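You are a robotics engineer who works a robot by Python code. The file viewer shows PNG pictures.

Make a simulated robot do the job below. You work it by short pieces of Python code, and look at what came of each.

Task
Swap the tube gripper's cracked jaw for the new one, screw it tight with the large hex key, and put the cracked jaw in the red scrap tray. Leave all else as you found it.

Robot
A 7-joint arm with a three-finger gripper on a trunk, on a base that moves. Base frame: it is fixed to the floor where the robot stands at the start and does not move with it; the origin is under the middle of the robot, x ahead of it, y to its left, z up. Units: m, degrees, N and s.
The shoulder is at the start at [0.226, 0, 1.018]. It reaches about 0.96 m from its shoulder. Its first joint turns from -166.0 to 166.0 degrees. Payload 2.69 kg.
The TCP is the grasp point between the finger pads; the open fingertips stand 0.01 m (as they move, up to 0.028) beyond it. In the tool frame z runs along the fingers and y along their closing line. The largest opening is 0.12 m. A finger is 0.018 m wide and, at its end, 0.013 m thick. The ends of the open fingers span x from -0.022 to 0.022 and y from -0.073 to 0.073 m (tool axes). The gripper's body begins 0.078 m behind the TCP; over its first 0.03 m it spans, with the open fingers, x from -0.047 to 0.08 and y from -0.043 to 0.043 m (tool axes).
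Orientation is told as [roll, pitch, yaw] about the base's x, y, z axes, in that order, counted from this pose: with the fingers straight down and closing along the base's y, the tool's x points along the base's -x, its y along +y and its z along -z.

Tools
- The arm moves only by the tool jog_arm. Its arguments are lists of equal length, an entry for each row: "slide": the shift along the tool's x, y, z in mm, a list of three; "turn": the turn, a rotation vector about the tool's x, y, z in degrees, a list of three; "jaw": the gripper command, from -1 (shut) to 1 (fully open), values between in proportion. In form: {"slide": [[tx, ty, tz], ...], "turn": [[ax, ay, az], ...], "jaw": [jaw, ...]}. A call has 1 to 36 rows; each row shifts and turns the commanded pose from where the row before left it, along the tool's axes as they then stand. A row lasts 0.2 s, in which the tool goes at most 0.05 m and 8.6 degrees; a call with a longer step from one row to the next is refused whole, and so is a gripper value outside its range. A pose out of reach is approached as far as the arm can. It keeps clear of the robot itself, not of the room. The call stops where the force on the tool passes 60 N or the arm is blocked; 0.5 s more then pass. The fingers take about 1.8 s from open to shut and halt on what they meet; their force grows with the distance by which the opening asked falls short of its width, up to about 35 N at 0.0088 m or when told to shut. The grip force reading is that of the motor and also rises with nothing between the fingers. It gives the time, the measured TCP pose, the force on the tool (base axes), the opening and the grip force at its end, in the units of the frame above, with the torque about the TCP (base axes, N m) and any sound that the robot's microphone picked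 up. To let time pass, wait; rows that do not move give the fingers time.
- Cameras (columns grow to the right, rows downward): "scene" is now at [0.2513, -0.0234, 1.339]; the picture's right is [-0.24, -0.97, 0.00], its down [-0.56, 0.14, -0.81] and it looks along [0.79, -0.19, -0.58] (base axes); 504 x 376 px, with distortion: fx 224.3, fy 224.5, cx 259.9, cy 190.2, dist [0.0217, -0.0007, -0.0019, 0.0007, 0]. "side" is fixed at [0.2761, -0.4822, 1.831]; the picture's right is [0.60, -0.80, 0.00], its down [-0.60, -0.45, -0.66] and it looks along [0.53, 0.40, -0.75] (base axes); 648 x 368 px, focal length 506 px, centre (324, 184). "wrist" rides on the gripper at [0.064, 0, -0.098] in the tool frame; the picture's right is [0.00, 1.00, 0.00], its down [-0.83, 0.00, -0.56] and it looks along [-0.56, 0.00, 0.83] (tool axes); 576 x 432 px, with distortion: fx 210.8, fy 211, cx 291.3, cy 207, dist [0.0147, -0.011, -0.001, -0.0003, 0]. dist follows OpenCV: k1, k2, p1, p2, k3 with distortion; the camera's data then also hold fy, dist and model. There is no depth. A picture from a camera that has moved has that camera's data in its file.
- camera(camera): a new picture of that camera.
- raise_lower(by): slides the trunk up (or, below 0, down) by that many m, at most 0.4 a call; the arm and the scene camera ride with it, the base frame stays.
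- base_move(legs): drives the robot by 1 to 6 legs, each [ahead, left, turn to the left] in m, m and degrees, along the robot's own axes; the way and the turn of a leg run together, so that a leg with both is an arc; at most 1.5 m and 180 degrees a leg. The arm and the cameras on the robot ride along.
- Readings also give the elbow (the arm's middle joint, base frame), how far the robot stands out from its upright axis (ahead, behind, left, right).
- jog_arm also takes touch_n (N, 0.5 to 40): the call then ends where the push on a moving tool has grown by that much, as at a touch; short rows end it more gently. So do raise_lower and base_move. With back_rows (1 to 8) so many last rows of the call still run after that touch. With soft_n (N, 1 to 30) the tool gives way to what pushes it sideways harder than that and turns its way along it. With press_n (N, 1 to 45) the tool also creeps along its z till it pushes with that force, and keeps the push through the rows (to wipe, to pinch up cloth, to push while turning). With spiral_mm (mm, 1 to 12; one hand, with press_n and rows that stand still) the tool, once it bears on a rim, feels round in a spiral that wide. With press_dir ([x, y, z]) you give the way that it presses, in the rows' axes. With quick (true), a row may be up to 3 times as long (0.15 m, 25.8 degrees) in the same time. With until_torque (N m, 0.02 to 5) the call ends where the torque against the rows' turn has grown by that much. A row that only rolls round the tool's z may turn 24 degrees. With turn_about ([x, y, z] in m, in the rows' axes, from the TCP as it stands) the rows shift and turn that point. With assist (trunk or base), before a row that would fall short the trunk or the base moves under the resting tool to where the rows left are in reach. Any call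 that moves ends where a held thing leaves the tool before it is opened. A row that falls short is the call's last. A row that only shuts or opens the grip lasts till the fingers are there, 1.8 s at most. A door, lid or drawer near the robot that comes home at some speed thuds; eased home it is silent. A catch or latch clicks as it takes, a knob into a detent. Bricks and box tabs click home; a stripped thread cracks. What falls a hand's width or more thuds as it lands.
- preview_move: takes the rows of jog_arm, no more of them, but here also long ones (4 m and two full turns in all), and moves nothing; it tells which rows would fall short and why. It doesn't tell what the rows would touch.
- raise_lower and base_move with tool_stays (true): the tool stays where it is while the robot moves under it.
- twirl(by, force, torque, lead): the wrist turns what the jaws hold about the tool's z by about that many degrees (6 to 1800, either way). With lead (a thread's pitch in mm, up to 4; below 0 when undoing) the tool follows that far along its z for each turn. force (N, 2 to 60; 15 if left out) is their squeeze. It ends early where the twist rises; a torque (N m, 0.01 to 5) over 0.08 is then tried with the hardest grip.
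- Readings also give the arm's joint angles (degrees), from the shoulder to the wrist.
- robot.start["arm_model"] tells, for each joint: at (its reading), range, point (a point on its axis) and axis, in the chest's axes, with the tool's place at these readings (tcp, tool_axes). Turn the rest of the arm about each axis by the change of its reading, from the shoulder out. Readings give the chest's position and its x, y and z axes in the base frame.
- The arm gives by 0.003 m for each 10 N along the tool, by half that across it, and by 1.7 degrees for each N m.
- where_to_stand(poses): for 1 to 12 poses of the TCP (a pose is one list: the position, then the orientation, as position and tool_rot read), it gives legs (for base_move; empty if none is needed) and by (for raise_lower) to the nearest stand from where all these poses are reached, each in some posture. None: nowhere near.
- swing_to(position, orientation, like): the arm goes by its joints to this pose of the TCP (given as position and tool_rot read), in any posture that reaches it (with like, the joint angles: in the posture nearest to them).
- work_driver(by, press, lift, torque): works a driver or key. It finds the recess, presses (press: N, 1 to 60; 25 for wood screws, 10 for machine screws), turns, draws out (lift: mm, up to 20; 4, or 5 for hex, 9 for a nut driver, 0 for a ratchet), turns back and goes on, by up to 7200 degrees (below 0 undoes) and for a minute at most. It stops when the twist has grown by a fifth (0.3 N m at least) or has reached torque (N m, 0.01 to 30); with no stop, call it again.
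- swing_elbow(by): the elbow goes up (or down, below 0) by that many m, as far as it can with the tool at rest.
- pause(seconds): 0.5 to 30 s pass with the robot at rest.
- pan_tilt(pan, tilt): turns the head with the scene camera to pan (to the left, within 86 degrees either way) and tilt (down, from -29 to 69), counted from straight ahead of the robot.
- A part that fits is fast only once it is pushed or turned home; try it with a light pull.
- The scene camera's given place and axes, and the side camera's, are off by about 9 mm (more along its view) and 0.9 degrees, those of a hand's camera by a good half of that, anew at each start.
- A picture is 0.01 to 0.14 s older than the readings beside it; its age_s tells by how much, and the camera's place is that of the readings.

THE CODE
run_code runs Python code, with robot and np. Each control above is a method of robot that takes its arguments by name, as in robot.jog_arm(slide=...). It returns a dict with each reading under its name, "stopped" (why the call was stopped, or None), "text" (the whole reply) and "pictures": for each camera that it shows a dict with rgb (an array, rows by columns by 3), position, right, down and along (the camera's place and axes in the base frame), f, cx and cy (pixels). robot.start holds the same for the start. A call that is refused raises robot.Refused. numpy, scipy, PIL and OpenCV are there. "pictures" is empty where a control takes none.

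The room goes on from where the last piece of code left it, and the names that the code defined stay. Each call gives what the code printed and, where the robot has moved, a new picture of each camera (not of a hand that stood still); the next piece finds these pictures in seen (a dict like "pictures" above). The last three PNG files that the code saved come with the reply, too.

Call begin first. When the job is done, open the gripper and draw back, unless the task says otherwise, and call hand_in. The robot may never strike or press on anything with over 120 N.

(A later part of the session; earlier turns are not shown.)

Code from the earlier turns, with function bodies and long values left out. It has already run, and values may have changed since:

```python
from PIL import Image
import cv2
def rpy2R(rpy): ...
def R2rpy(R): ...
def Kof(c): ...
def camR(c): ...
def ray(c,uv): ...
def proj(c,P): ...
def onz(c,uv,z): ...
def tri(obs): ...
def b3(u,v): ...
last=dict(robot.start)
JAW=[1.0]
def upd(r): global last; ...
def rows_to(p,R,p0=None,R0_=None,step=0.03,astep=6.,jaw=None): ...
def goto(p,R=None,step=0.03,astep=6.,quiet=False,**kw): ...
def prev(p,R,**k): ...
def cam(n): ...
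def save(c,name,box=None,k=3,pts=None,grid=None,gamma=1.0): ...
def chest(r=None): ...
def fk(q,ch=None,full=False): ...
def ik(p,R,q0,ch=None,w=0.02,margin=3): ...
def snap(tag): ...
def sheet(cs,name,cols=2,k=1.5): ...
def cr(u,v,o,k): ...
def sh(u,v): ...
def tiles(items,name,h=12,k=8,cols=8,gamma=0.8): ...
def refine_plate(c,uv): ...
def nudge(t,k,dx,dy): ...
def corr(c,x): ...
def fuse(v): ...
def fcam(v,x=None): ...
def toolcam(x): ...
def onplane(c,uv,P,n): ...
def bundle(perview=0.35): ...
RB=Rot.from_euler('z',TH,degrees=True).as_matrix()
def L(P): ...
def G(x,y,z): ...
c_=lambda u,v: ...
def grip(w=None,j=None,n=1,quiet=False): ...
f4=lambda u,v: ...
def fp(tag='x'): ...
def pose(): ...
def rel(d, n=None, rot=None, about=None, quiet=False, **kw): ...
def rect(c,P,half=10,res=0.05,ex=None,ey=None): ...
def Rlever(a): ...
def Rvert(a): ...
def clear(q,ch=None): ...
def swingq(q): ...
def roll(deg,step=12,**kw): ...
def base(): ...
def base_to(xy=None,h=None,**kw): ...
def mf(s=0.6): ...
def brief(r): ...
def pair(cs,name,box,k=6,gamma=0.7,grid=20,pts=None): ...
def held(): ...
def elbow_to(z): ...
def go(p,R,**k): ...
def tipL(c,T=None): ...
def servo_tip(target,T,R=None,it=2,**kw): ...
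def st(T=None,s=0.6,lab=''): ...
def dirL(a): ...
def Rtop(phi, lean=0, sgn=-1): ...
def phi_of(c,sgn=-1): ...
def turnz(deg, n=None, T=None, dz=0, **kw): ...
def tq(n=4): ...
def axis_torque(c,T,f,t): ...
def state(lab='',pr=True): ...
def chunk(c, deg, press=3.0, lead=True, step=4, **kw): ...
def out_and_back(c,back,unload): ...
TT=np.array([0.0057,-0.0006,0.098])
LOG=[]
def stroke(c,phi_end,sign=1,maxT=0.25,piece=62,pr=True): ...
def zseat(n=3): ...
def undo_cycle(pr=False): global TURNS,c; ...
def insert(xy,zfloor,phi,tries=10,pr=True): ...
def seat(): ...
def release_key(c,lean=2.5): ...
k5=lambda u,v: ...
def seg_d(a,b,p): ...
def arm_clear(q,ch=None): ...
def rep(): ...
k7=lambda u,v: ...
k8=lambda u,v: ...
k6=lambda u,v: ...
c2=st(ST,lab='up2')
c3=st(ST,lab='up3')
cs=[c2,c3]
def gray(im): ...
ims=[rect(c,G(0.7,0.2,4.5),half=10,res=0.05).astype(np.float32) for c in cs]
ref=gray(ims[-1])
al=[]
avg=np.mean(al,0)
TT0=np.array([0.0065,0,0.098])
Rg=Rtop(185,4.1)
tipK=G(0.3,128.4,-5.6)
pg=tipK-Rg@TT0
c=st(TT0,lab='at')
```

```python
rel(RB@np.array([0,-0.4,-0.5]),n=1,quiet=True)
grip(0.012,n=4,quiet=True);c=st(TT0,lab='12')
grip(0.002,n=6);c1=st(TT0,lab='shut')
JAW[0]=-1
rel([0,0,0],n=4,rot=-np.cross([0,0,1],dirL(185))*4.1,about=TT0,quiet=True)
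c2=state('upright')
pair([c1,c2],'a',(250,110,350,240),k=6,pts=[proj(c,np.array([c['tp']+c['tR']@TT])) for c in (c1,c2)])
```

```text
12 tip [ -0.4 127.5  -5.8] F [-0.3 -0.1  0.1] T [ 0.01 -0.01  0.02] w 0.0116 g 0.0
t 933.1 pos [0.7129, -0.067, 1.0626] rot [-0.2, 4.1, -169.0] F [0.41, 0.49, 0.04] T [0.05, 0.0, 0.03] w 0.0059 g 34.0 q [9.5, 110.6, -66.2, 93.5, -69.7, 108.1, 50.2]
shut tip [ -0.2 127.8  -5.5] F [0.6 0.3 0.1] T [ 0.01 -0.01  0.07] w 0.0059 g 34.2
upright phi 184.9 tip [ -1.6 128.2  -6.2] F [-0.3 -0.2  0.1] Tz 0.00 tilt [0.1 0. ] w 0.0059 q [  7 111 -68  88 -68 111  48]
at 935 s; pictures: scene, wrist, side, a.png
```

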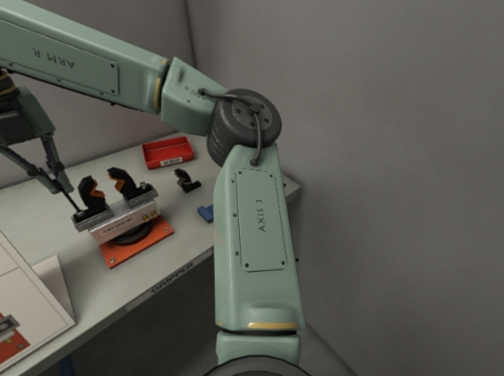

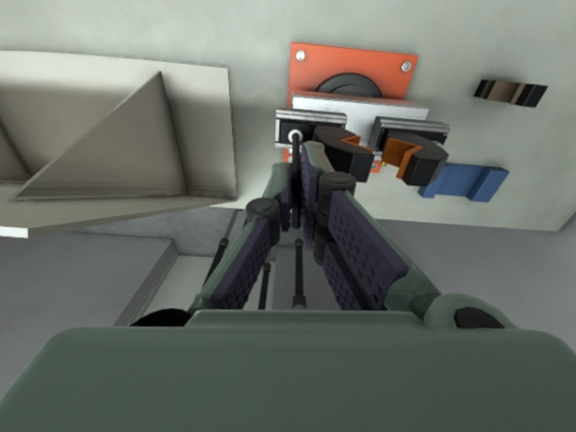

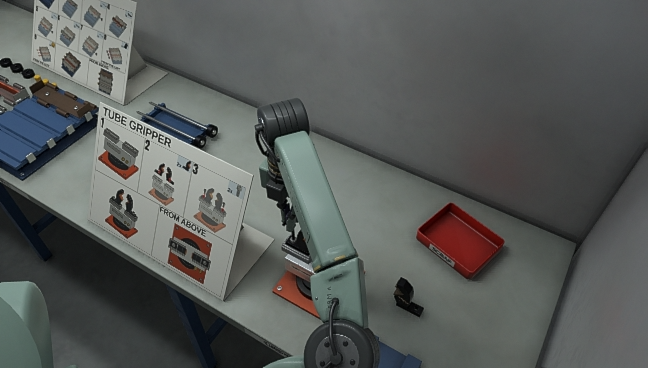

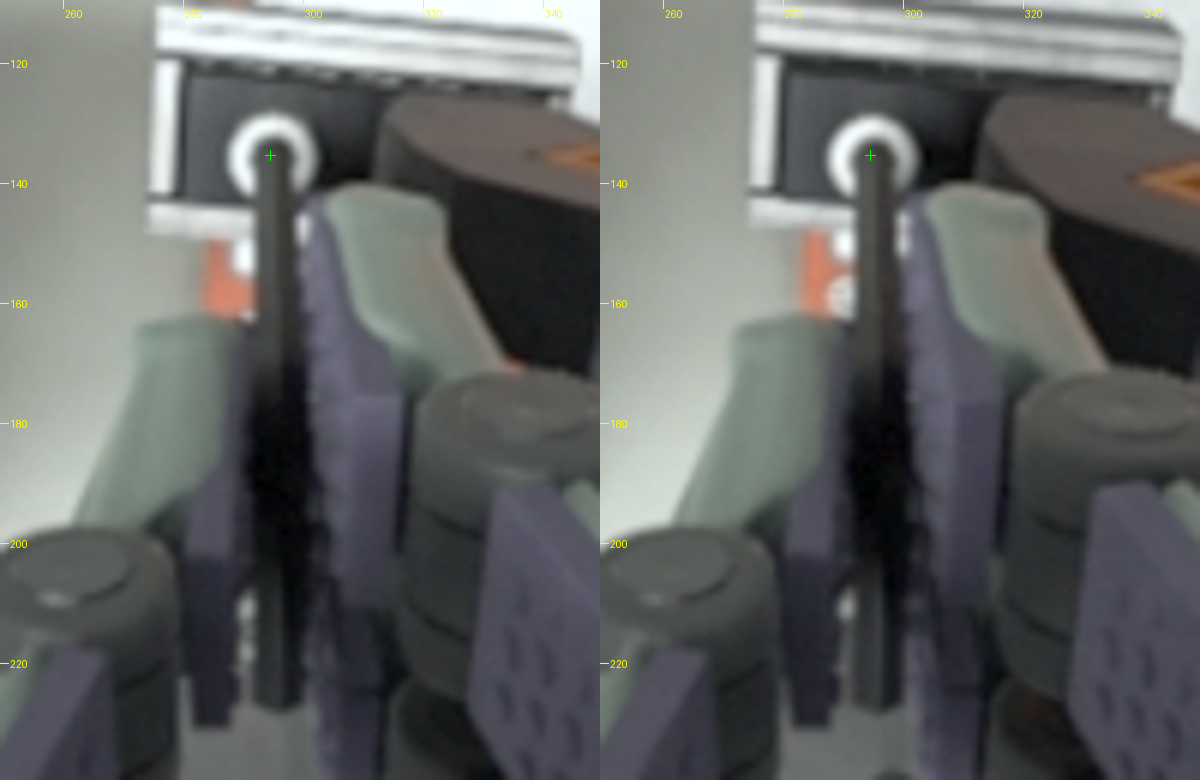

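```python
def probe(dirs,step=0.6,nmax=6,thr=1.5):
    out=[]
    for d in dirs:
        d=np.array(d,float);k=0
        for i in range(nmax):
            rel(RB@d*step,n=1,quiet=True);k+=1
            f=mf(0.6);c=fp();fl=RB.T@f
            print(d,tipL(c,TT),fl.round(1))
            if -fl@d>thr: break
        out.append((d,tipL(c,TT),fl))
        rel(-RB@d*step*k,n=2,quiet=True)
    return out
o=probe([[1,0,0],[-1,0,0],[0,1,0],[0,-1,0]])
c=state('mid')
```

```text
[1. 0. 0.] [ -1.5 128.   -6. ] [-1.   0.5  0.1]
[1. 0. 0.] [ -1.  128.   -6.4] [-2.7  0.8 -0.3]
[-1.  0.  0.] [ -1.3 128.2  -5.9] [-0.  -0.4  0. ]
[-1.  0.  0.] [ -1.3 128.2  -5.9] [-0.3 -0.1 -0.2]
[-1.  0.  0.] [ -0.8 128.8  -5.4] [ 2.3  0.3 -0.3]
[0. 1. 0.] [ -0.9 128.8  -5.4] [-1.3 -0.5  0. ]
[0. 1. 0.] [ -1.  128.5  -6. ] [-0.1 -1.4  0.3]
[0. 1. 0.] [ -0.8 128.3  -6.2] [-1.  -1.9  0.1]
[ 0. -1.  0.] [ -0.9 128.7  -5.8] [-0.1  0.9 -0.2]
[ 0. -1.  0.] [ -0.8 127.8  -6.5] [-0.4  2.  -0.2]
mid phi 184.8 tip [ -1.  127.5  -5.6] F [-0.9  0.2  0.2] Tz 0.02 tilt [-0.1 -0. ] w 0.0059 q [  7 111 -68  88 -68 111  48]
at 949 s; pictures: scene, wrist, side
```

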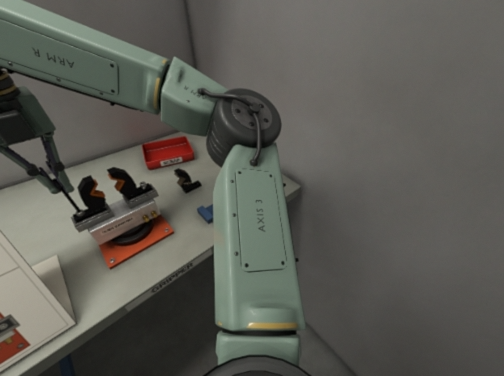

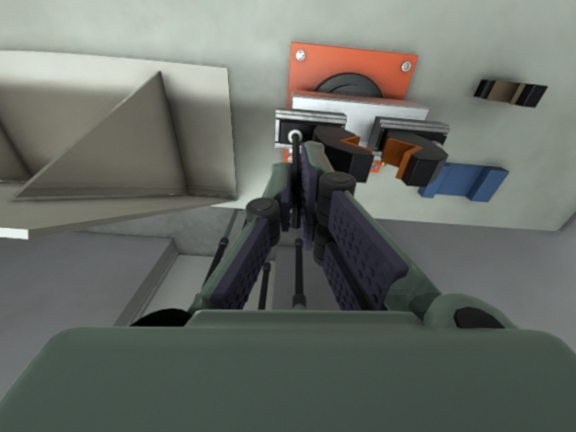

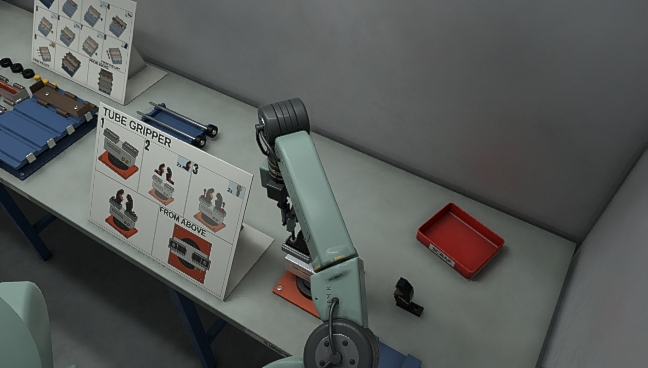

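```python
TT=np.array([0.0070,-0.0006,0.098])
rel([0,0,10],n=5,quiet=True);c=state('lift')
assert np.linalg.norm(c['F'])<2
rel([0,0,80],n=8,quiet=True)
rel(RB@np.array([0.4,-128.2,0]),n=12,quiet=True)
r=turnz(174,n=24);c=state('over')
print(last['elbow'])
c=servo_tip(G(0.7,0.2,14),TT,Rtop(359),it=3,touch_n=3)
c=state('hover')
save(c,'a',box=(260,100,340,180),k=9,gamma=0.7,grid=20,pts=proj(c,np.array([c['tp']+c['tR']@TT,G(0.7,0.2,4.5)])))
```

```text
lift phi 184.9 tip [  1.  127.9   3.8] F [ 0.1 -0.1  0.1] Tz 0.00 tilt [ 0.1 -0. ] w 0.0059 q [  6 112 -68  87 -68 112  48]
over phi 358.7 tip [-0.7  1.  84.8] F [-0.  -0.6 -0.1] Tz -0.01 tilt [-0.3  0. ] w 0.0059 q [  15  123  -72   70  -62  116 -149]
[0.4703, -0.3495, 1.2177]
hover phi 359.1 tip [ 1.2  0.7 13.6] F [ 0.1  0.  -0.3] Tz 0.03 tilt [0.1 0.3] w 0.0059 q [  19  117  -73   81  -64  109 -146]
at 967 s; pictures: scene, wrist, side, a.png
```

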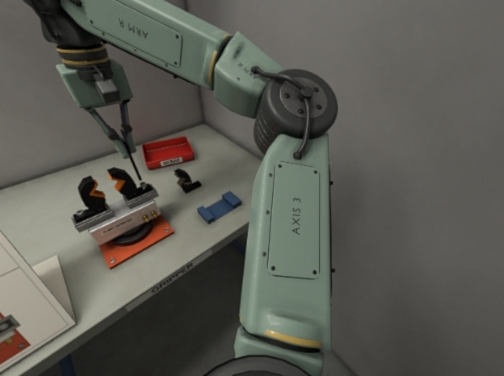

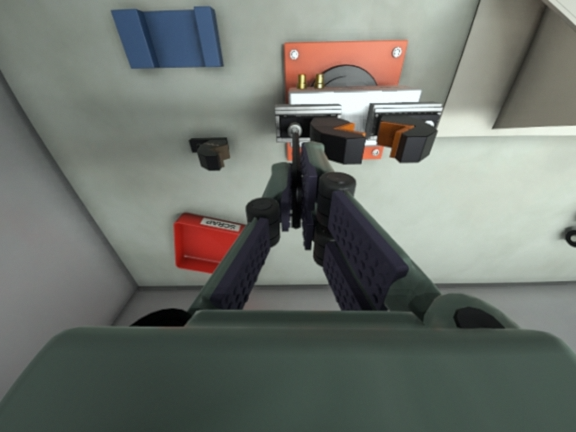

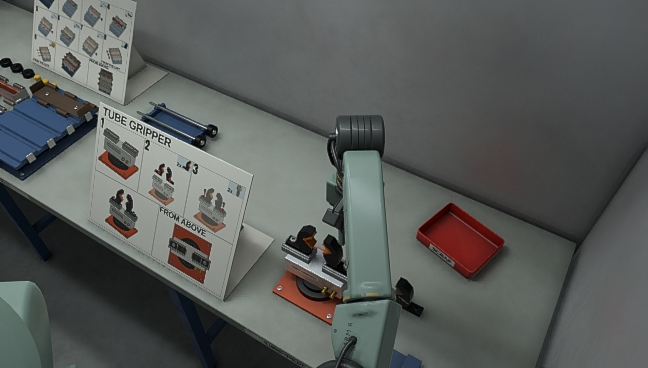

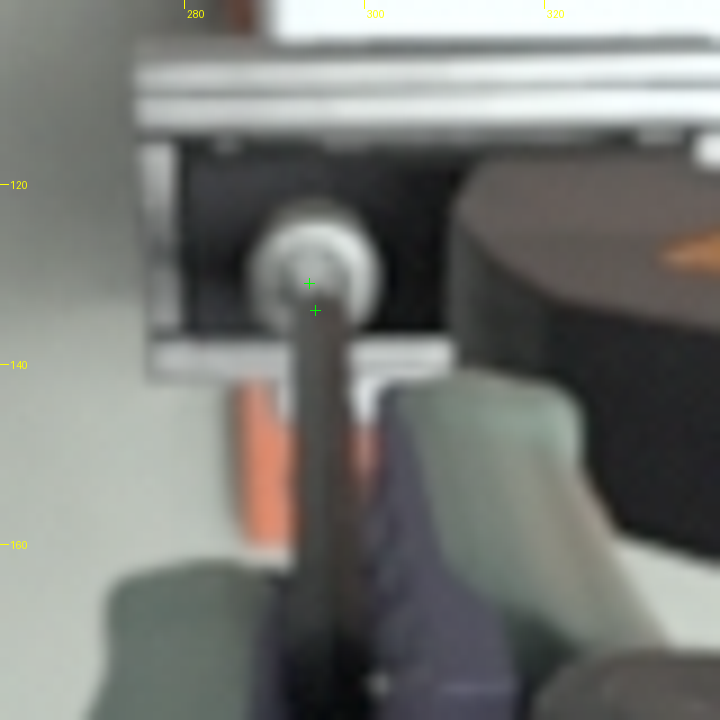

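```python
XY=(0.7,0.2)
try:
    c=insert(XY,-0.5,359,tries=4)
except RuntimeError as e: print(e)
c=state('now')
save(c,'a',box=(260,100,340,180),k=9,gamma=0.7,grid=20)
```

```text
ins0 phi 359.1 tip [0.7 0.3 3.8] F [-0.1 -0.1  0.3] Tz 0.04 tilt [ 0.1 -0. ] w 0.0059 q [  20  117  -74   83  -64  107 -145]
  ins1 phi 359.0 tip [0.3 0.5 4.4] F [-0.   0.2  0.1] Tz -0.02 tilt [ 0.1 -0.1] w 0.0059 q [  20  117  -74   83  -64  107 -145]
  ins2 phi 354.8 tip [ 0.6 -0.2  4.2] F [-0.1  0.3  0.2] Tz 0.03 tilt [ 0.1 -0.1] w 0.0059 q [  20  117  -75   83  -64  107 -141]
  ins3 phi 3.2 tip [0.5 0.7 3.5] F [-0.1  0.3  0.2] Tz 0.02 tilt [ 0.2 -0.1] w 0.0059 q [  20  116  -74   83  -65  108 -149]
not in
now phi 3.3 tip [ 0.9 -0.1  3.7] F [0.6 0.3 4.7] Tz -0.01 tilt [0.3 0. ] w 0.0059 q [  20  116  -73   83  -65  108 -149]
at 1001 s; pictures: scene, wrist, side, a.png
```

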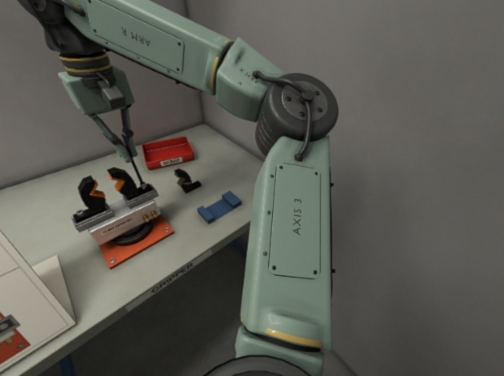

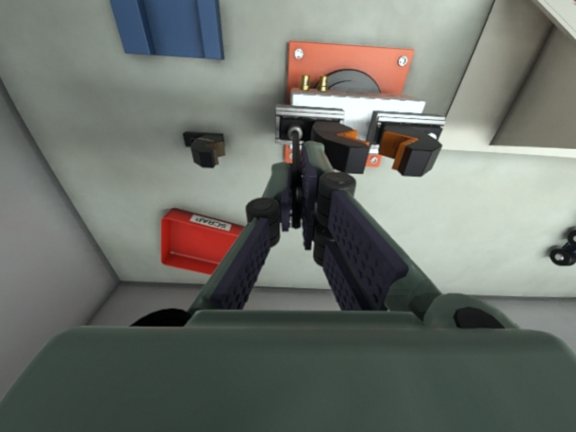

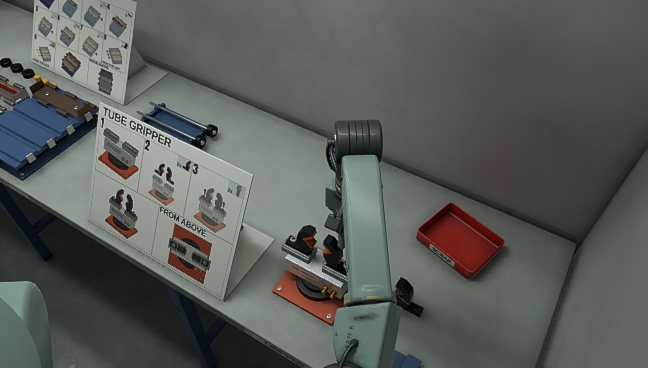

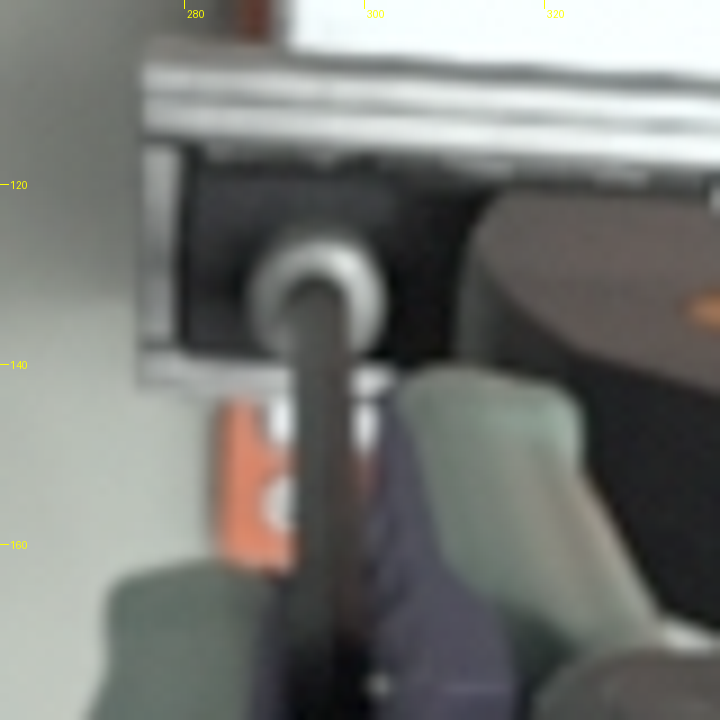

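```python
def recT(c,z,half=10,res=0.05):
    return rect(c,c['tp']+c['tR']@np.array([TT[0],TT[1],z]),half=half,res=res,ex=c['tR'][:,0],ey=-c['tR'][:,1])
a=recT(c2,0.093);b=recT(c,0.098)
im=np.hstack([a,b]);im=(255*(im/255.)**0.7).astype(np.uint8)
im=cv2.resize(im,None,fx=2,fy=2)
for x0 in (400,1200):
    cv2.circle(im,(x0,400),260,(0,255,0),1);cv2.drawMarker(im,(x0,400),(0,255,0))
Image.fromarray(im).save('a.png')
```

```text
at 1001 s; pictures: a.png
```

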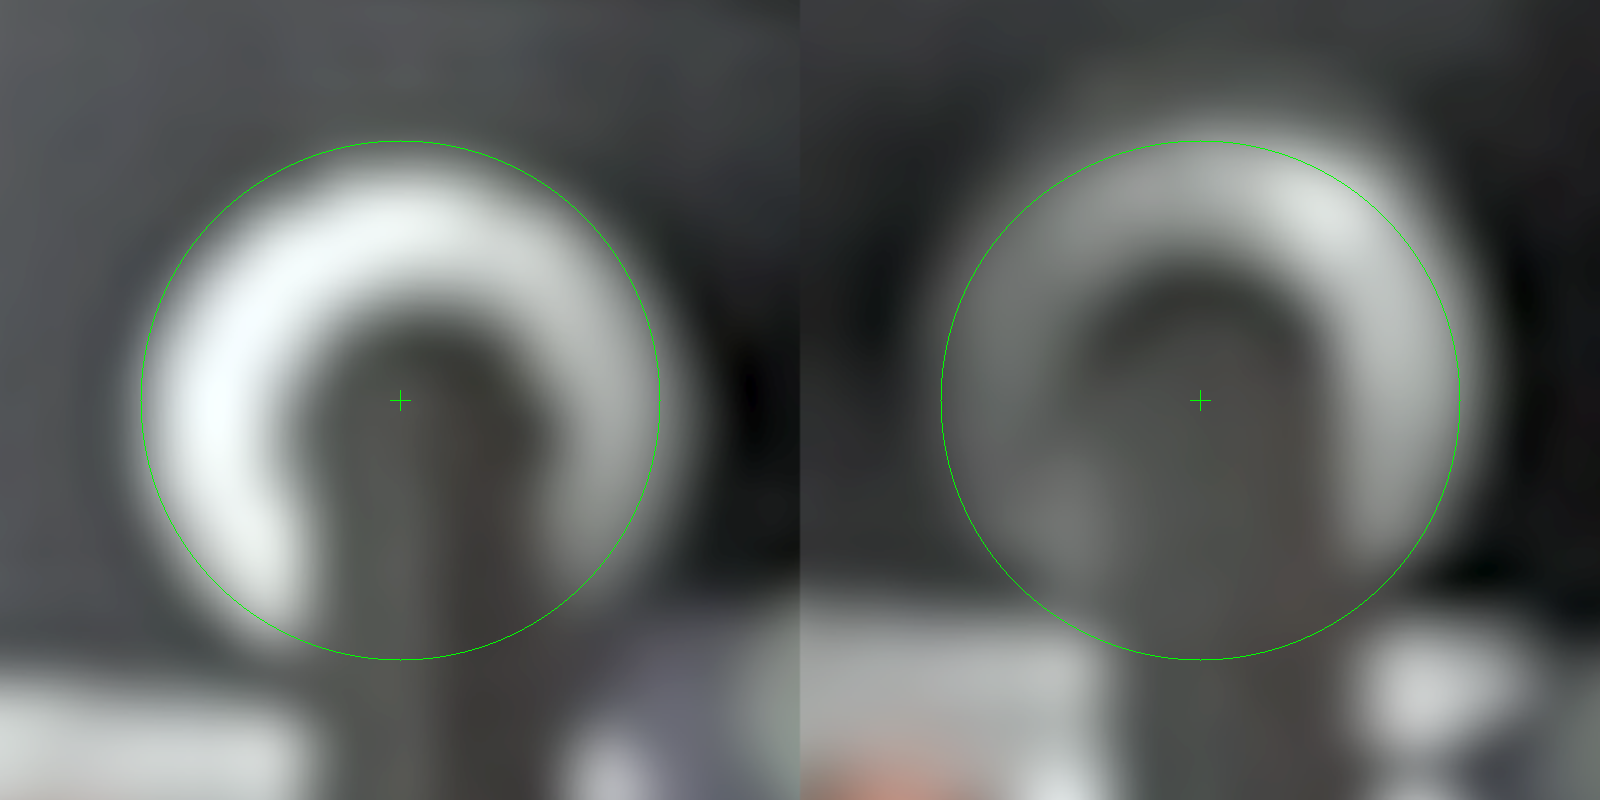

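```python
rel([0,0,3],n=2,quiet=True)
try:
    c=insert((-0.1,0.0),-1.1,359,tries=4)
except RuntimeError as e: print(e)
c=state('now')
b=recT(c,0.098-(3.9-c['tip'][2])/1000)
im=np.hstack([a,b]);im=(255*(im/255.)**0.7).astype(np.uint8)
im=cv2.resize(im,None,fx=2,fy=2)
for x0 in (400,1200):
    cv2.circle(im,(x0,400),260,(0,255,0),1);cv2.drawMarker(im,(x0,400),(0,255,0))
Image.fromarray(im).save('a.png')
```

```text
ins0 phi 359.0 tip [-1.1 -0.4  4.5] F [0.4 0.1 0.1] Tz 0.01 tilt [-0.   0.1] w 0.0059 q [  20  116  -74   83  -65  108 -145]
now phi 359.1 tip [-0.5 -0.1 -1. ] F [ 0.2  0.  -0.1] Tz 0.01 tilt [-0.  0.] w 0.0059 q [  20  116  -74   83  -65  107 -145]
at 1010 s; pictures: scene, wrist, side, a.png
```

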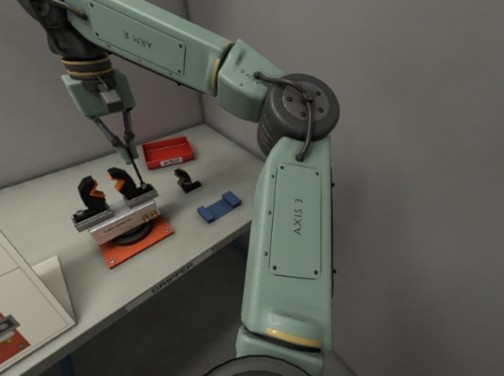

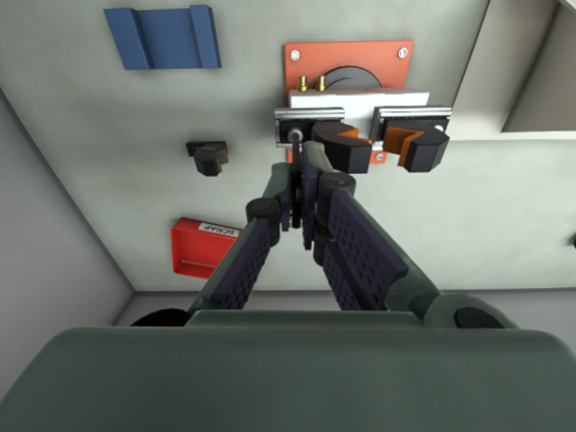

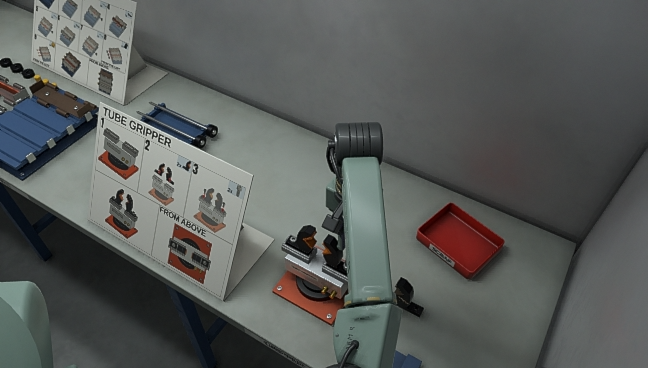

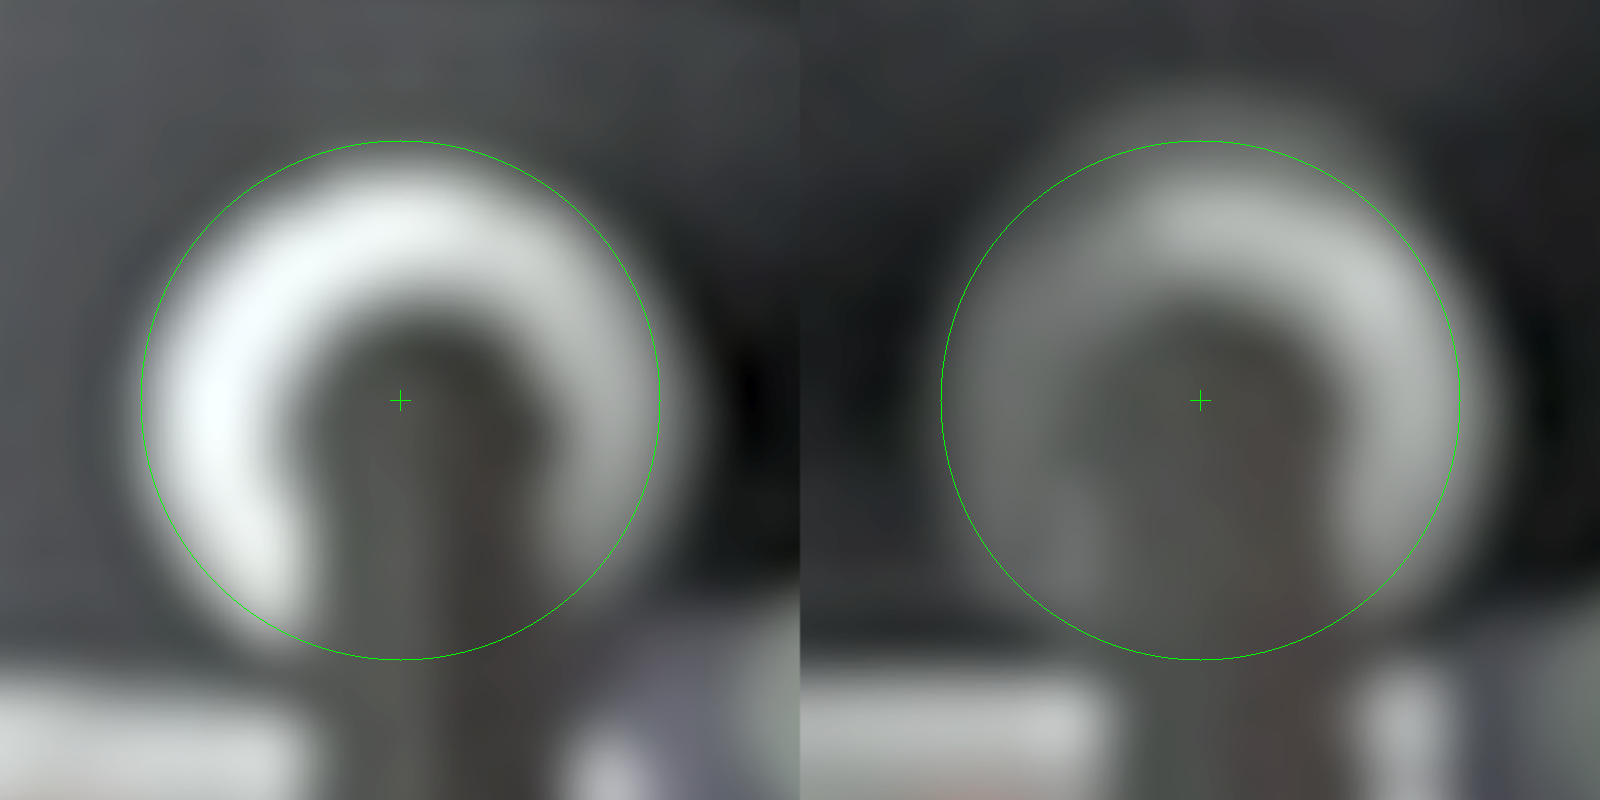

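```python
TT=np.array([0.0063,-0.0005,0.098])
c=seat()
LOG.clear()
c,zs=stroke(c,55,sign=-1)
print(np.round(zs,1))
```

```text
seat phi 359.1 tip [ 0.2  0.  -1. ] F [ 0.8 -0.3  0.3] Tz 0.03 tilt [-0.  0.] w 0.0059 q [  20  116  -74   83  -65  107 -145]
seat phi 359.1 tip [ 0.2  0.  -1. ] F [ 0.2 -0.1  0.2] Tz 0.02 tilt [-0.  0.] w 0.0059 q [  20  116  -74   83  -65  107 -145]
seat phi 359.0 tip [ 0.3 -0.3 -0.7] F [ 0.4 -0.6  2.6] Tz -0.01 tilt [0. 0.] w 0.0059 q [  20  116  -74   83  -65  107 -145]
 phi 298.0 tip [ 0.  -0.6 -1.5] F [-0.5 -2.   3. ] Tz -0.01 tilt [-0.2 -0.2] w 0.0059 q [ 22 119 -77  84 -62 105 -86]
 phi 237.5 tip [ 0.3 -0.  -1.8] F [-1.7 -1.4  2.8] Tz 0.00 tilt [-0.4  0.3] w 0.0059 q [ 22 117 -75  85 -62 106 -24]
 phi 176.2 tip [-0.   0.1 -1.9] F [-1.2 -0.1  2.7] Tz -0.00 tilt [-0.2  0.4] w 0.0059 q [ 23 119 -76  86 -60 104  37]
 phi 115.9 tip [ 0.9  0.8 -2.1] F [ 0.1 -1.2 -0.2] Tz 0.03 tilt [0.4 0.1] w 0.0059 q [ 22 119 -76  86 -62 104  99]
 phi 54.6 tip [ 0.4 -0.2 -1.6] F [-0.6 -1.5  5.1] Tz 0.02 tilt [ 0.4 -0.5] w 0.0059 q [ 22 120 -78  85 -60 102 159]
[-0.6 -0.9 -1.1 -2.1 -0.1]
at 1031 s; pictures: scene, wrist, side
```

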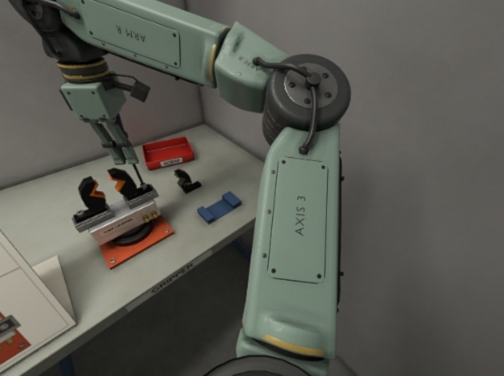

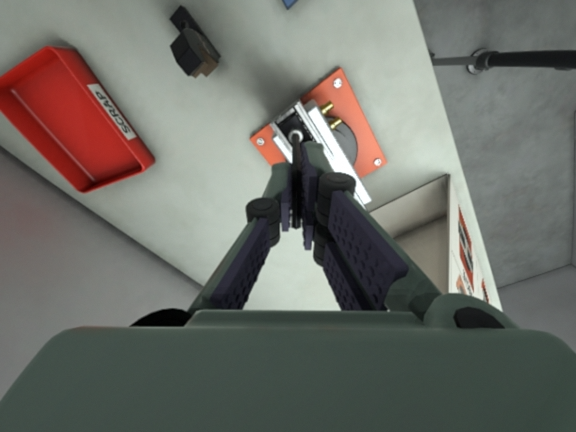

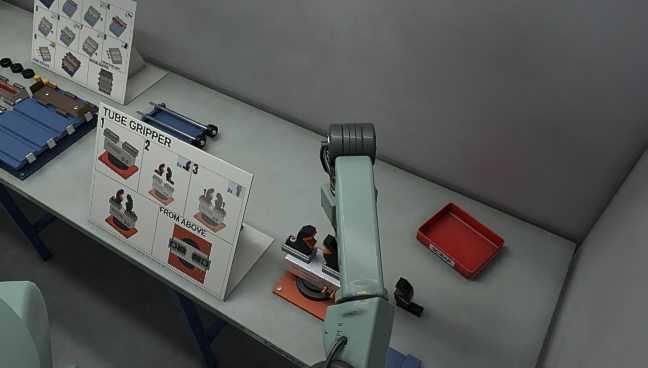

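```python
XY=(0.3,0.0)
def cycle(c,zf):
    out_and_back(c,+300,+5)
    c=insert(XY,zf,359.5,tries=8)
    c=seat()
    c,zs=stroke(c,55,sign=-1)
    return c
c=cycle(c,-2.0)
```

```text
ins0 phi 359.6 tip [ 0.3 -0.7 -2.9] F [-0.2  0.4  0.3] Tz 0.00 tilt [0.2 0. ] w 0.0059 q [  18  111  -69   84  -70  112 -143]
seat phi 359.6 tip [ 0.2 -0.7 -2.9] F [-0.6  0.9  0.1] Tz -0.00 tilt [0.1 0. ] w 0.0059 q [  18  111  -69   84  -70  112 -143]
seat phi 359.6 tip [ 0.1 -0.6 -2.9] F [0.2 0.8 2.8] Tz -0.01 tilt [ 0.2 -0. ] w 0.0059 q [  18  111  -69   84  -70  112 -143]
 phi 298.5 tip [ 0.1 -0.1 -2.8] F [-1.5  1.2  3. ] Tz -0.03 tilt [-0.4 -0.3] w 0.0059 q [ 21 116 -75  84 -64 107 -85]
 phi 238.0 tip [ 0.3 -0.5 -2.8] F [-1.7  1.5  2.8] Tz -0.01 tilt [-0.4  0. ] w 0.0059 q [ 23 118 -76  85 -62 105 -25]
 phi 176.9 tip [ 0.2 -0.3 -2.9] F [-1.1  2.   2.9] Tz 0.01 tilt [-0.1  0.3] w 0.0059 q [ 23 117 -74  86 -62 105  38]
 phi 115.9 tip [ 0.8 -0.3 -2.6] F [ 0.4  2.5 -0.1] Tz 0.04 tilt [0.5 0.5] w 0.0059 q [ 23 119 -76  87 -61 103  98]
 phi 54.9 tip [ 0.3 -0.  -3.2] F [-0.4  0.9  3.1] Tz -0.03 tilt [-0.3 -0.2] w 0.0059 q [ 21 122 -80  84 -59 102 157]
at 1066 s; pictures: scene, wrist, side
```

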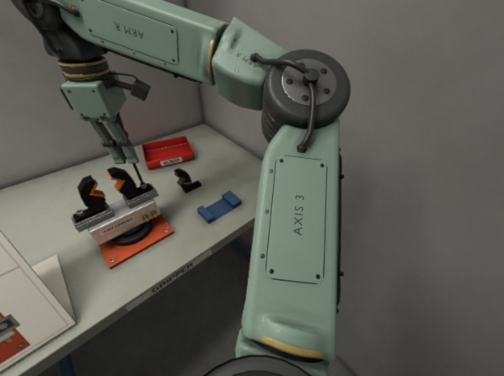

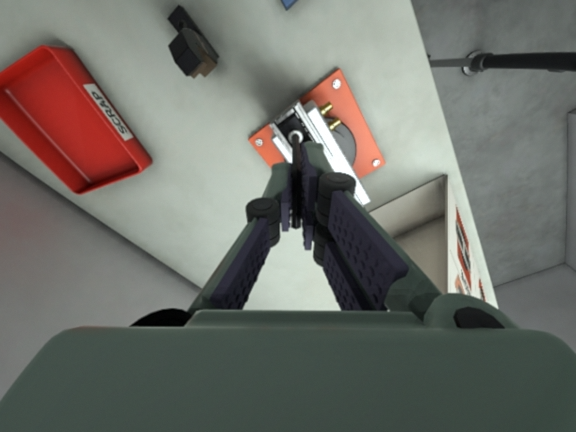

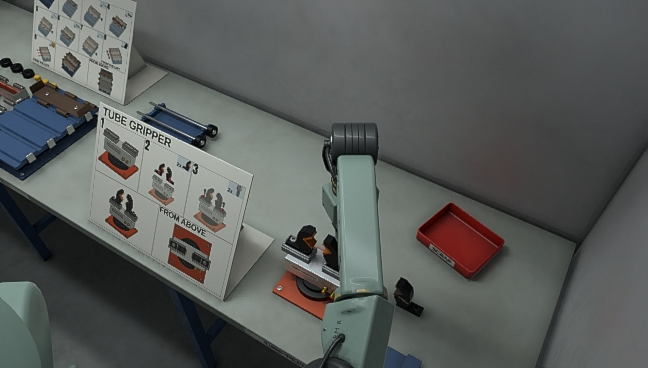

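```python
XY=(0.2,-0.2)
c=cycle(c,-3.2)
print()
c=cycle(c,-4.2)
```

```text
ins0 phi 359.1 tip [ 0.  -0.1 -3.7] F [ 0.2 -0.2 -0.1] Tz 0.05 tilt [ 0.1 -0.1] w 0.0059 q [  19  112  -70   84  -69  111 -143]
seat phi 359.1 tip [ 0.  -0.1 -3.7] F [0.2 0.2 0.2] Tz -0.01 tilt [ 0.1 -0.1] w 0.0059 q [  19  112  -70   84  -69  111 -143]
seat phi 359.1 tip [-0.  -0.1 -3.6] F [ 0.4 -0.1  2.8] Tz -0.05 tilt [ 0.1 -0.1] w 0.0059 q [  19  112  -70   84  -69  111 -143]
 phi 298.5 tip [-0.3  0.2 -4.1] F [ 0.4  1.2 -0. ] Tz 0.02 tilt [-0.1  0.3] w 0.0059 q [ 22 118 -76  84 -63 105 -86]
 phi 237.6 tip [-0.1  0.8 -4.4] F [1.3 1.5 2.2] Tz 0.03 tilt [0.5 0.2] w 0.0059 q [ 23 117 -74  86 -63 105 -24]
 phi 176.6 tip [-0.1  0.6 -4. ] F [0.9 1.3 3.3] Tz 0.00 tilt [-0.2 -0.6] w 0.0059 q [ 23 120 -77  86 -61 104  37]
 phi 116.0 tip [-0.2 -0.1 -4.8] F [1.5 2.  3.6] Tz 0.02 tilt [-0.2  0.2] w 0.0059 q [ 22 118 -76  86 -62 105  99]
 phi 54.9 tip [ 0.3  0.4 -4.3] F [1.7 1.4 3. ] Tz 0.01 tilt [0.3 0.4] w 0.0059 q [ 22 120 -78  85 -60 103 158]

  ins0 phi 359.1 tip [0.1 0.  0.9] F [ 0.1 -0.1  0.2] Tz -0.02 tilt [-0.2 -0.2] w 0.0059 q [  18  111  -69   83  -70  113 -143]
seat phi 359.0 tip [ 0.5 -0.4 -4.2] F [-0.   0.1 -0. ] Tz -0.03 tilt [ 0.1 -0.5] w 0.0059 q [  18  111  -69   84  -70  112 -142]
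seat phi 359.1 tip [ 0.4 -0.3 -4.2] F [0.1 0.1 2.5] Tz 0.03 tilt [ 0.1 -0.5] w 0.0059 q [  18  111  -69   84  -70  112 -142]
 phi 298.3 tip [-0.1  0.2 -5.1] F [-1.2  1.3 -0.3] Tz 0.01 tilt [-0.4  0.5] w 0.0059 q [ 21 116 -74  84 -64 107 -85]
 phi 237.4 tip [ 0.1 -0.2 -4.3] F [0.6 0.9 5.3] Tz -0.00 tilt [0.6 0.3] w 0.0059 q [ 24 118 -75  86 -62 104 -24]
 phi 176.9 tip [ 1.  -0.1 -4.8] F [0.9 1.4 2.7] Tz 0.03 tilt [ 0.1 -0.2] w 0.0059 q [ 23 118 -74  87 -63 105  38]
 phi 115.6 tip [ 0.8 -0.4 -5. ] F [0.9 0.9 3. ] Tz 0.03 tilt [ 0.  -0.7] w 0.0059 q [ 22 120 -77  86 -61 104  99]
 phi 55.0 tip [ 0.4 -0.6 -6. ] F [0.2 0.5 3.5] Tz 0.02 tilt [-0.3  0.2] w 0.0059 q [ 22 121 -80  84 -59 102 157]
at 1140 s; pictures: scene, wrist, side
```

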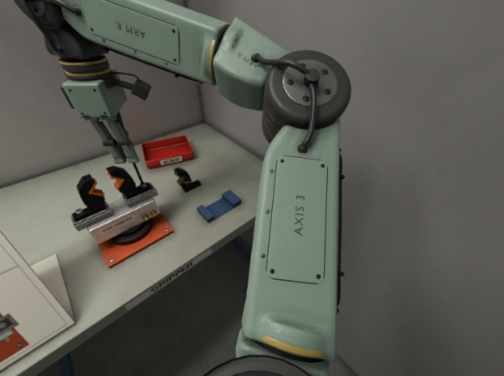

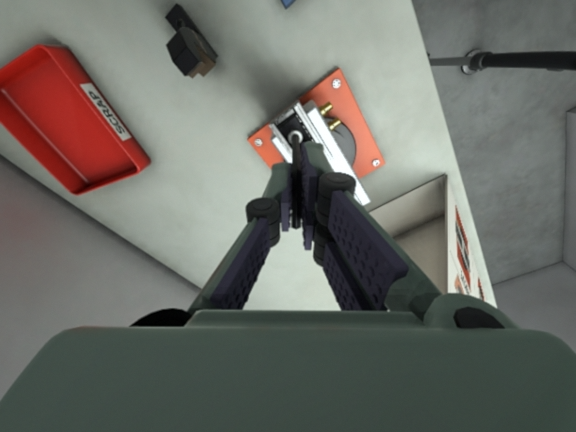

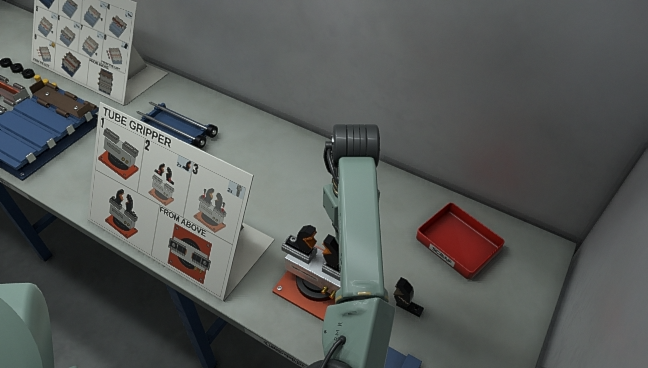

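```python
out_and_back(c,+300,+5)
c=insert(XY,-5.2,359.5,tries=8)
c=seat()
TL=[]
for i in range(14):
    r=chunk(c,-20,step=4);c=state('t%d'%i);TL.append((c['phi'],c['Tz']))
    if r['stopped'] or abs(c['Tz'])>0.09 or 'sound' in r['text']: print(r['text']);break
```

```text
ins0 phi 359.4 tip [-0.1 -0.8 -5. ] F [0.6 0.9 0.1] Tz -0.01 tilt [0.3 0.4] w 0.0059 q [  19  111  -69   84  -70  111 -143]
seat phi 359.6 tip [-0.1 -0.6 -5. ] F [1.6 1.  0.2] Tz -0.02 tilt [0.3 0.4] w 0.0059 q [  19  111  -69   84  -70  111 -143]
seat phi 359.7 tip [-0.3 -0.3 -4.7] F [0.9 1.  2.2] Tz -0.00 tilt [0.  0.1] w 0.0059 q [  19  111  -69   84  -70  111 -143]
t0 phi 339.7 tip [-0.1 -0.2 -5.4] F [0.4 1.8 2.9] Tz 0.04 tilt [0.1 0.3] w 0.0059 q [  20  113  -71   84  -68  110 -124]
t1 phi 319.7 tip [-0.9 -0.5 -5.4] F [-0.3  1.7  2.9] Tz -0.01 tilt [-0.1  0.1] w 0.0059 q [  20  115  -73   84  -66  108 -106]
t2 phi 299.8 tip [ 0.2  0.1 -5.3] F [-0.3  2.1 -0.4] Tz 0.02 tilt [0.2 0.2] w 0.0059 q [ 22 117 -75  84 -64 106 -86]
t3 phi 279.6 tip [-0.4  0.4 -5.9] F [0.9 0.6 2.2] Tz 0.01 tilt [0.4 0.1] w 0.0059 q [ 23 118 -76  85 -62 104 -67]
t4 phi 259.7 tip [-0.4 -0.1 -5.5] F [1.  1.7 3.2] Tz -0.01 tilt [0.2 0.3] w 0.0059 q [ 23 118 -75  86 -63 105 -46]
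t5 phi 239.5 tip [-0.1  0.2 -7. ] F [0.6 1.4 3.2] Tz -0.00 tilt [ 0.2 -0.1] w 0.0059 q [ 23 117 -75  86 -63 105 -26]
t6 phi 219.8 tip [ 0.2  0.1 -5.7] F [-0.3  1.1 -0.3] Tz 0.04 tilt [ 0.2 -0.1] w 0.0059 q [ 24 119 -76  86 -61 104  -6]
t7 phi 199.7 tip [ 0.8  0.8 -6.6] F [1.4 1.6 2.4] Tz 0.02 tilt [ 0.8 -0.2] w 0.0059 q [ 24 118 -75  87 -62 104  15]
t8 phi 179.4 tip [ 1.3  0.  -5.8] F [0.2 0.8 2.8] Tz -0.01 tilt [-0.2 -0.1] w 0.0059 q [ 23 118 -75  86 -62 105  35]
t9 phi 159.5 tip [ 0.3  0.2 -6.3] F [0.4 0.7 3. ] Tz 0.05 tilt [-0.2  0.1] w 0.0059 q [ 22 117 -75  86 -63 105  55]
t10 phi 139.6 tip [ 1.2 -0.2 -5.7] F [0.2 0.6 3.3] Tz 0.05 tilt [-0.2 -0.1] w 0.0059 q [ 22 119 -76  86 -61 104  75]
t11 phi 119.7 tip [ 0.8 -0.7 -6.2] F [ 0.8 -0.2  2.8] Tz 0.12 tilt [-0.1 -0.4] w 0.0059 q [ 22 118 -76  86 -62 105  95]
time_s: 1178.8
position: [0.7374, -0.1865, 1.0631]
tool_rot: [0.3, 0.4, 125.8]
wrist_force: [0.6, -0.7, 2.9]
torque: [0.09, -0.11, 0.14]
gripper_width: 0.0059
grasp_force: 34.4
joint angles: [21.7, 118.2, -75.7, 86.0, -62.1, 104.9, 95.1]
elbow: [0.4563, -0.3872, 1.1924]
joints allow a turn about the tool's z of: [80.0, -270.0]
trunk travel left (down, up): [-0.591, 0.022]
robot x, y, heading: [0.0433, -0.0431, -30.5]
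stands out: [0.753, 0.306, 0.306, 0.306]
chest position: [0.1519, -0.1093, 1.0133]
chest axes: [[0.8618, -0.5072, 0.0002], [0.5072, 0.8618, 0.0], [-0.0001, 0.0001, 1.0]]
head pan, tilt: [-5.0, 41.9]
stops so far: 1
at 1179 s; pictures: scene, wrist, side
```

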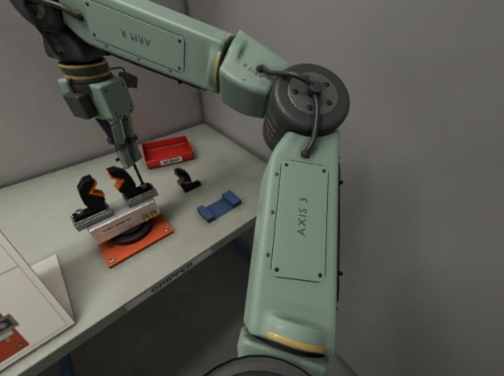

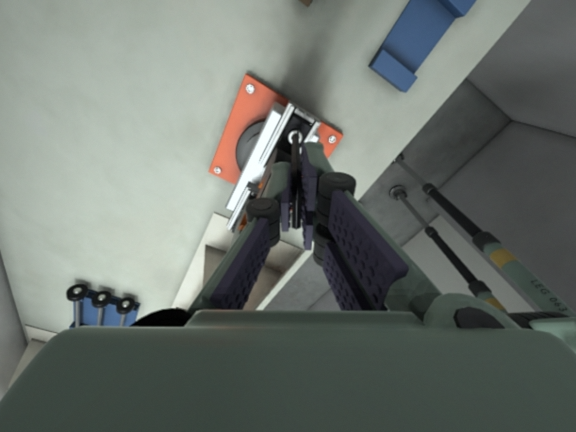

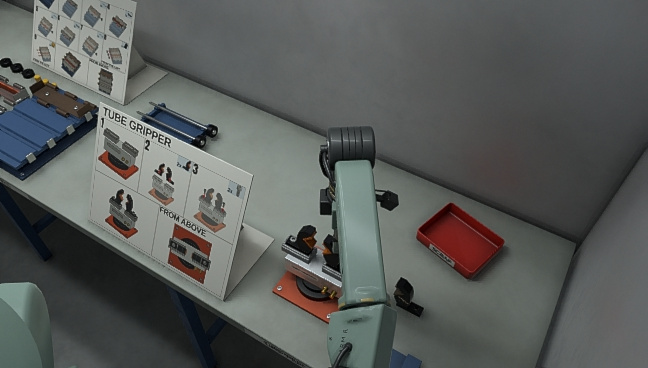

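```python
def tstep(c,deg):
    r=chunk(c,deg,press=5,step=2.5)
    extra=[l for l in r['text'].split('\n') if 'sound' in l or 'crack' in l or 'heard' in l or 'click' in l]
    f,t=tq(3);c=state('',False);T=axis_torque(c,TT,f,t);c['Tz']=T
    print('phi %.1f T %.3f'%(c['phi'],T),'F',(RB.T@f).round(1),'tip',c['tip'],'w',last['gripper_width'],'q7',last['joint angles'][6],extra,r['stopped'])
    TL.append((c['phi'],T));return c,r
cs=[c]
for i in range(6):
    c,r=tstep(c,-10);cs.append(c)
    if r['stopped'] or c['Tz']>0.40: break
pair([cs[0],cs[-1]],'a',(260,110,340,240),k=6)
```

```text
phi 109.5 T 0.122 F [0.7 0.2 3.6] tip [ 0.4 -0.5 -6.3] w 0.0059 q7 104.6 [] None
phi 100.0 T 0.196 F [ 1.2 -0.2  5.4] tip [ 0.9 -0.5 -6.6] w 0.0059 q7 114.8 [] None
phi 89.8 T 0.237 F [ 0.  -0.   2.9] tip [ 0.8 -0.1 -6. ] w 0.0059 q7 124.3 [] None
phi 79.9 T 0.268 F [ 0.2 -0.6  5.2] tip [ 0.4  0.1 -6.1] w 0.0059 q7 134.0 [] None
phi 69.9 T 0.286 F [ 0.5 -0.4  5. ] tip [ 0.7  0.2 -6.1] w 0.0059 q7 143.2 [] None
phi 60.1 T 0.371 F [ 0.5 -1.8  5.5] tip [ 0.5  0.1 -6.4] w 0.0063 q7 152.1 [] None
at 1198 s; pictures: scene, wrist, side, a.png
```

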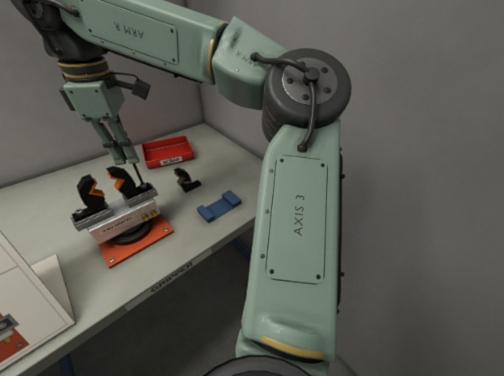

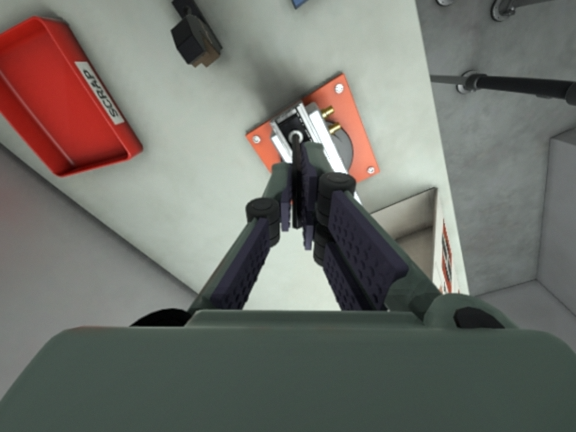

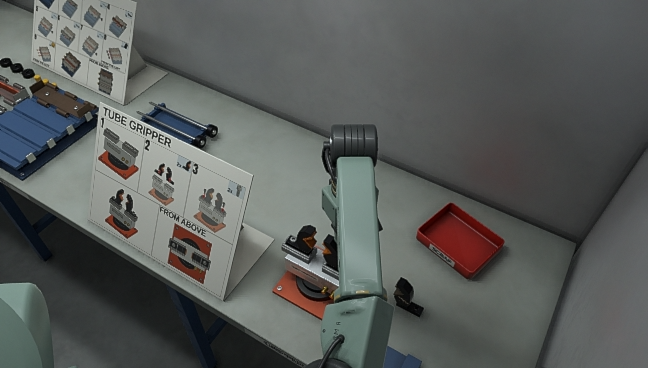

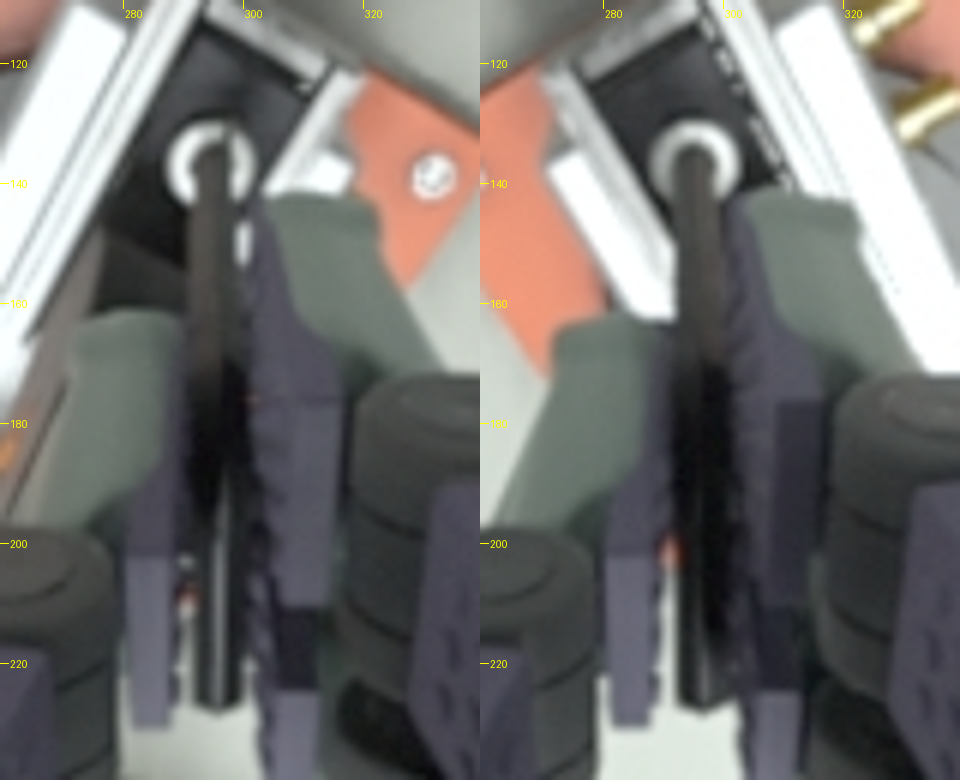

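```python
for i in range(3):
    c,r=tstep(c,-5);cs.append(c)
    if r['stopped'] or c['Tz']>0.50 or last['gripper_width']>0.0085: break
print(r['text'])
pair([cs[0],cs[-1]],'a',(260,110,340,240),k=6)
```

```text
phi 55.3 T 0.403 F [-0.1  0.8  5.3] tip [ 0.3 -0.1 -6.3] w 0.0063 q7 156.4 [] None
phi 50.5 T 0.396 F [-0.2  0.4  5.4] tip [ 0.5 -0.2 -6.8] w 0.0063 q7 161.3 [] None
phi 45.3 T 0.453 F [ 0.4 -0.5  4.8] tip [ 0.8 -0.3 -6.3] w 0.0063 q7 166.0 [] None
time_s: 1204.7
position: [0.7445, -0.1862, 1.0623]
tool_rot: [0.2, 0.0, 51.8]
wrist_force: [0.7, -0.7, 5.3]
torque: [-0.14, -0.23, 0.52]
gripper_width: 0.0063
grasp_force: 34.3
joint angles: [21.8, 122.8, -81.2, 84.1, -57.6, 100.7, 165.9]
elbow: [0.4477, -0.3773, 1.214]
joints allow a turn about the tool's z of: [0.0, -340.0]
trunk travel left (down, up): [-0.591, 0.022]
robot x, y, heading: [0.0433, -0.0431, -30.5]
stands out: [0.723, 0.306, 0.306, 0.306]
chest position: [0.1523, -0.1085, 1.0126]
chest axes: [[0.8619, -0.5071, 0.0004], [0.5071, 0.8619, 0.0001], [-0.0004, 0.0001, 1.0]]
head pan, tilt: [-5.0, 41.9]
stops so far: 1
at 1207 s; pictures: scene, wrist, side, a.png
```

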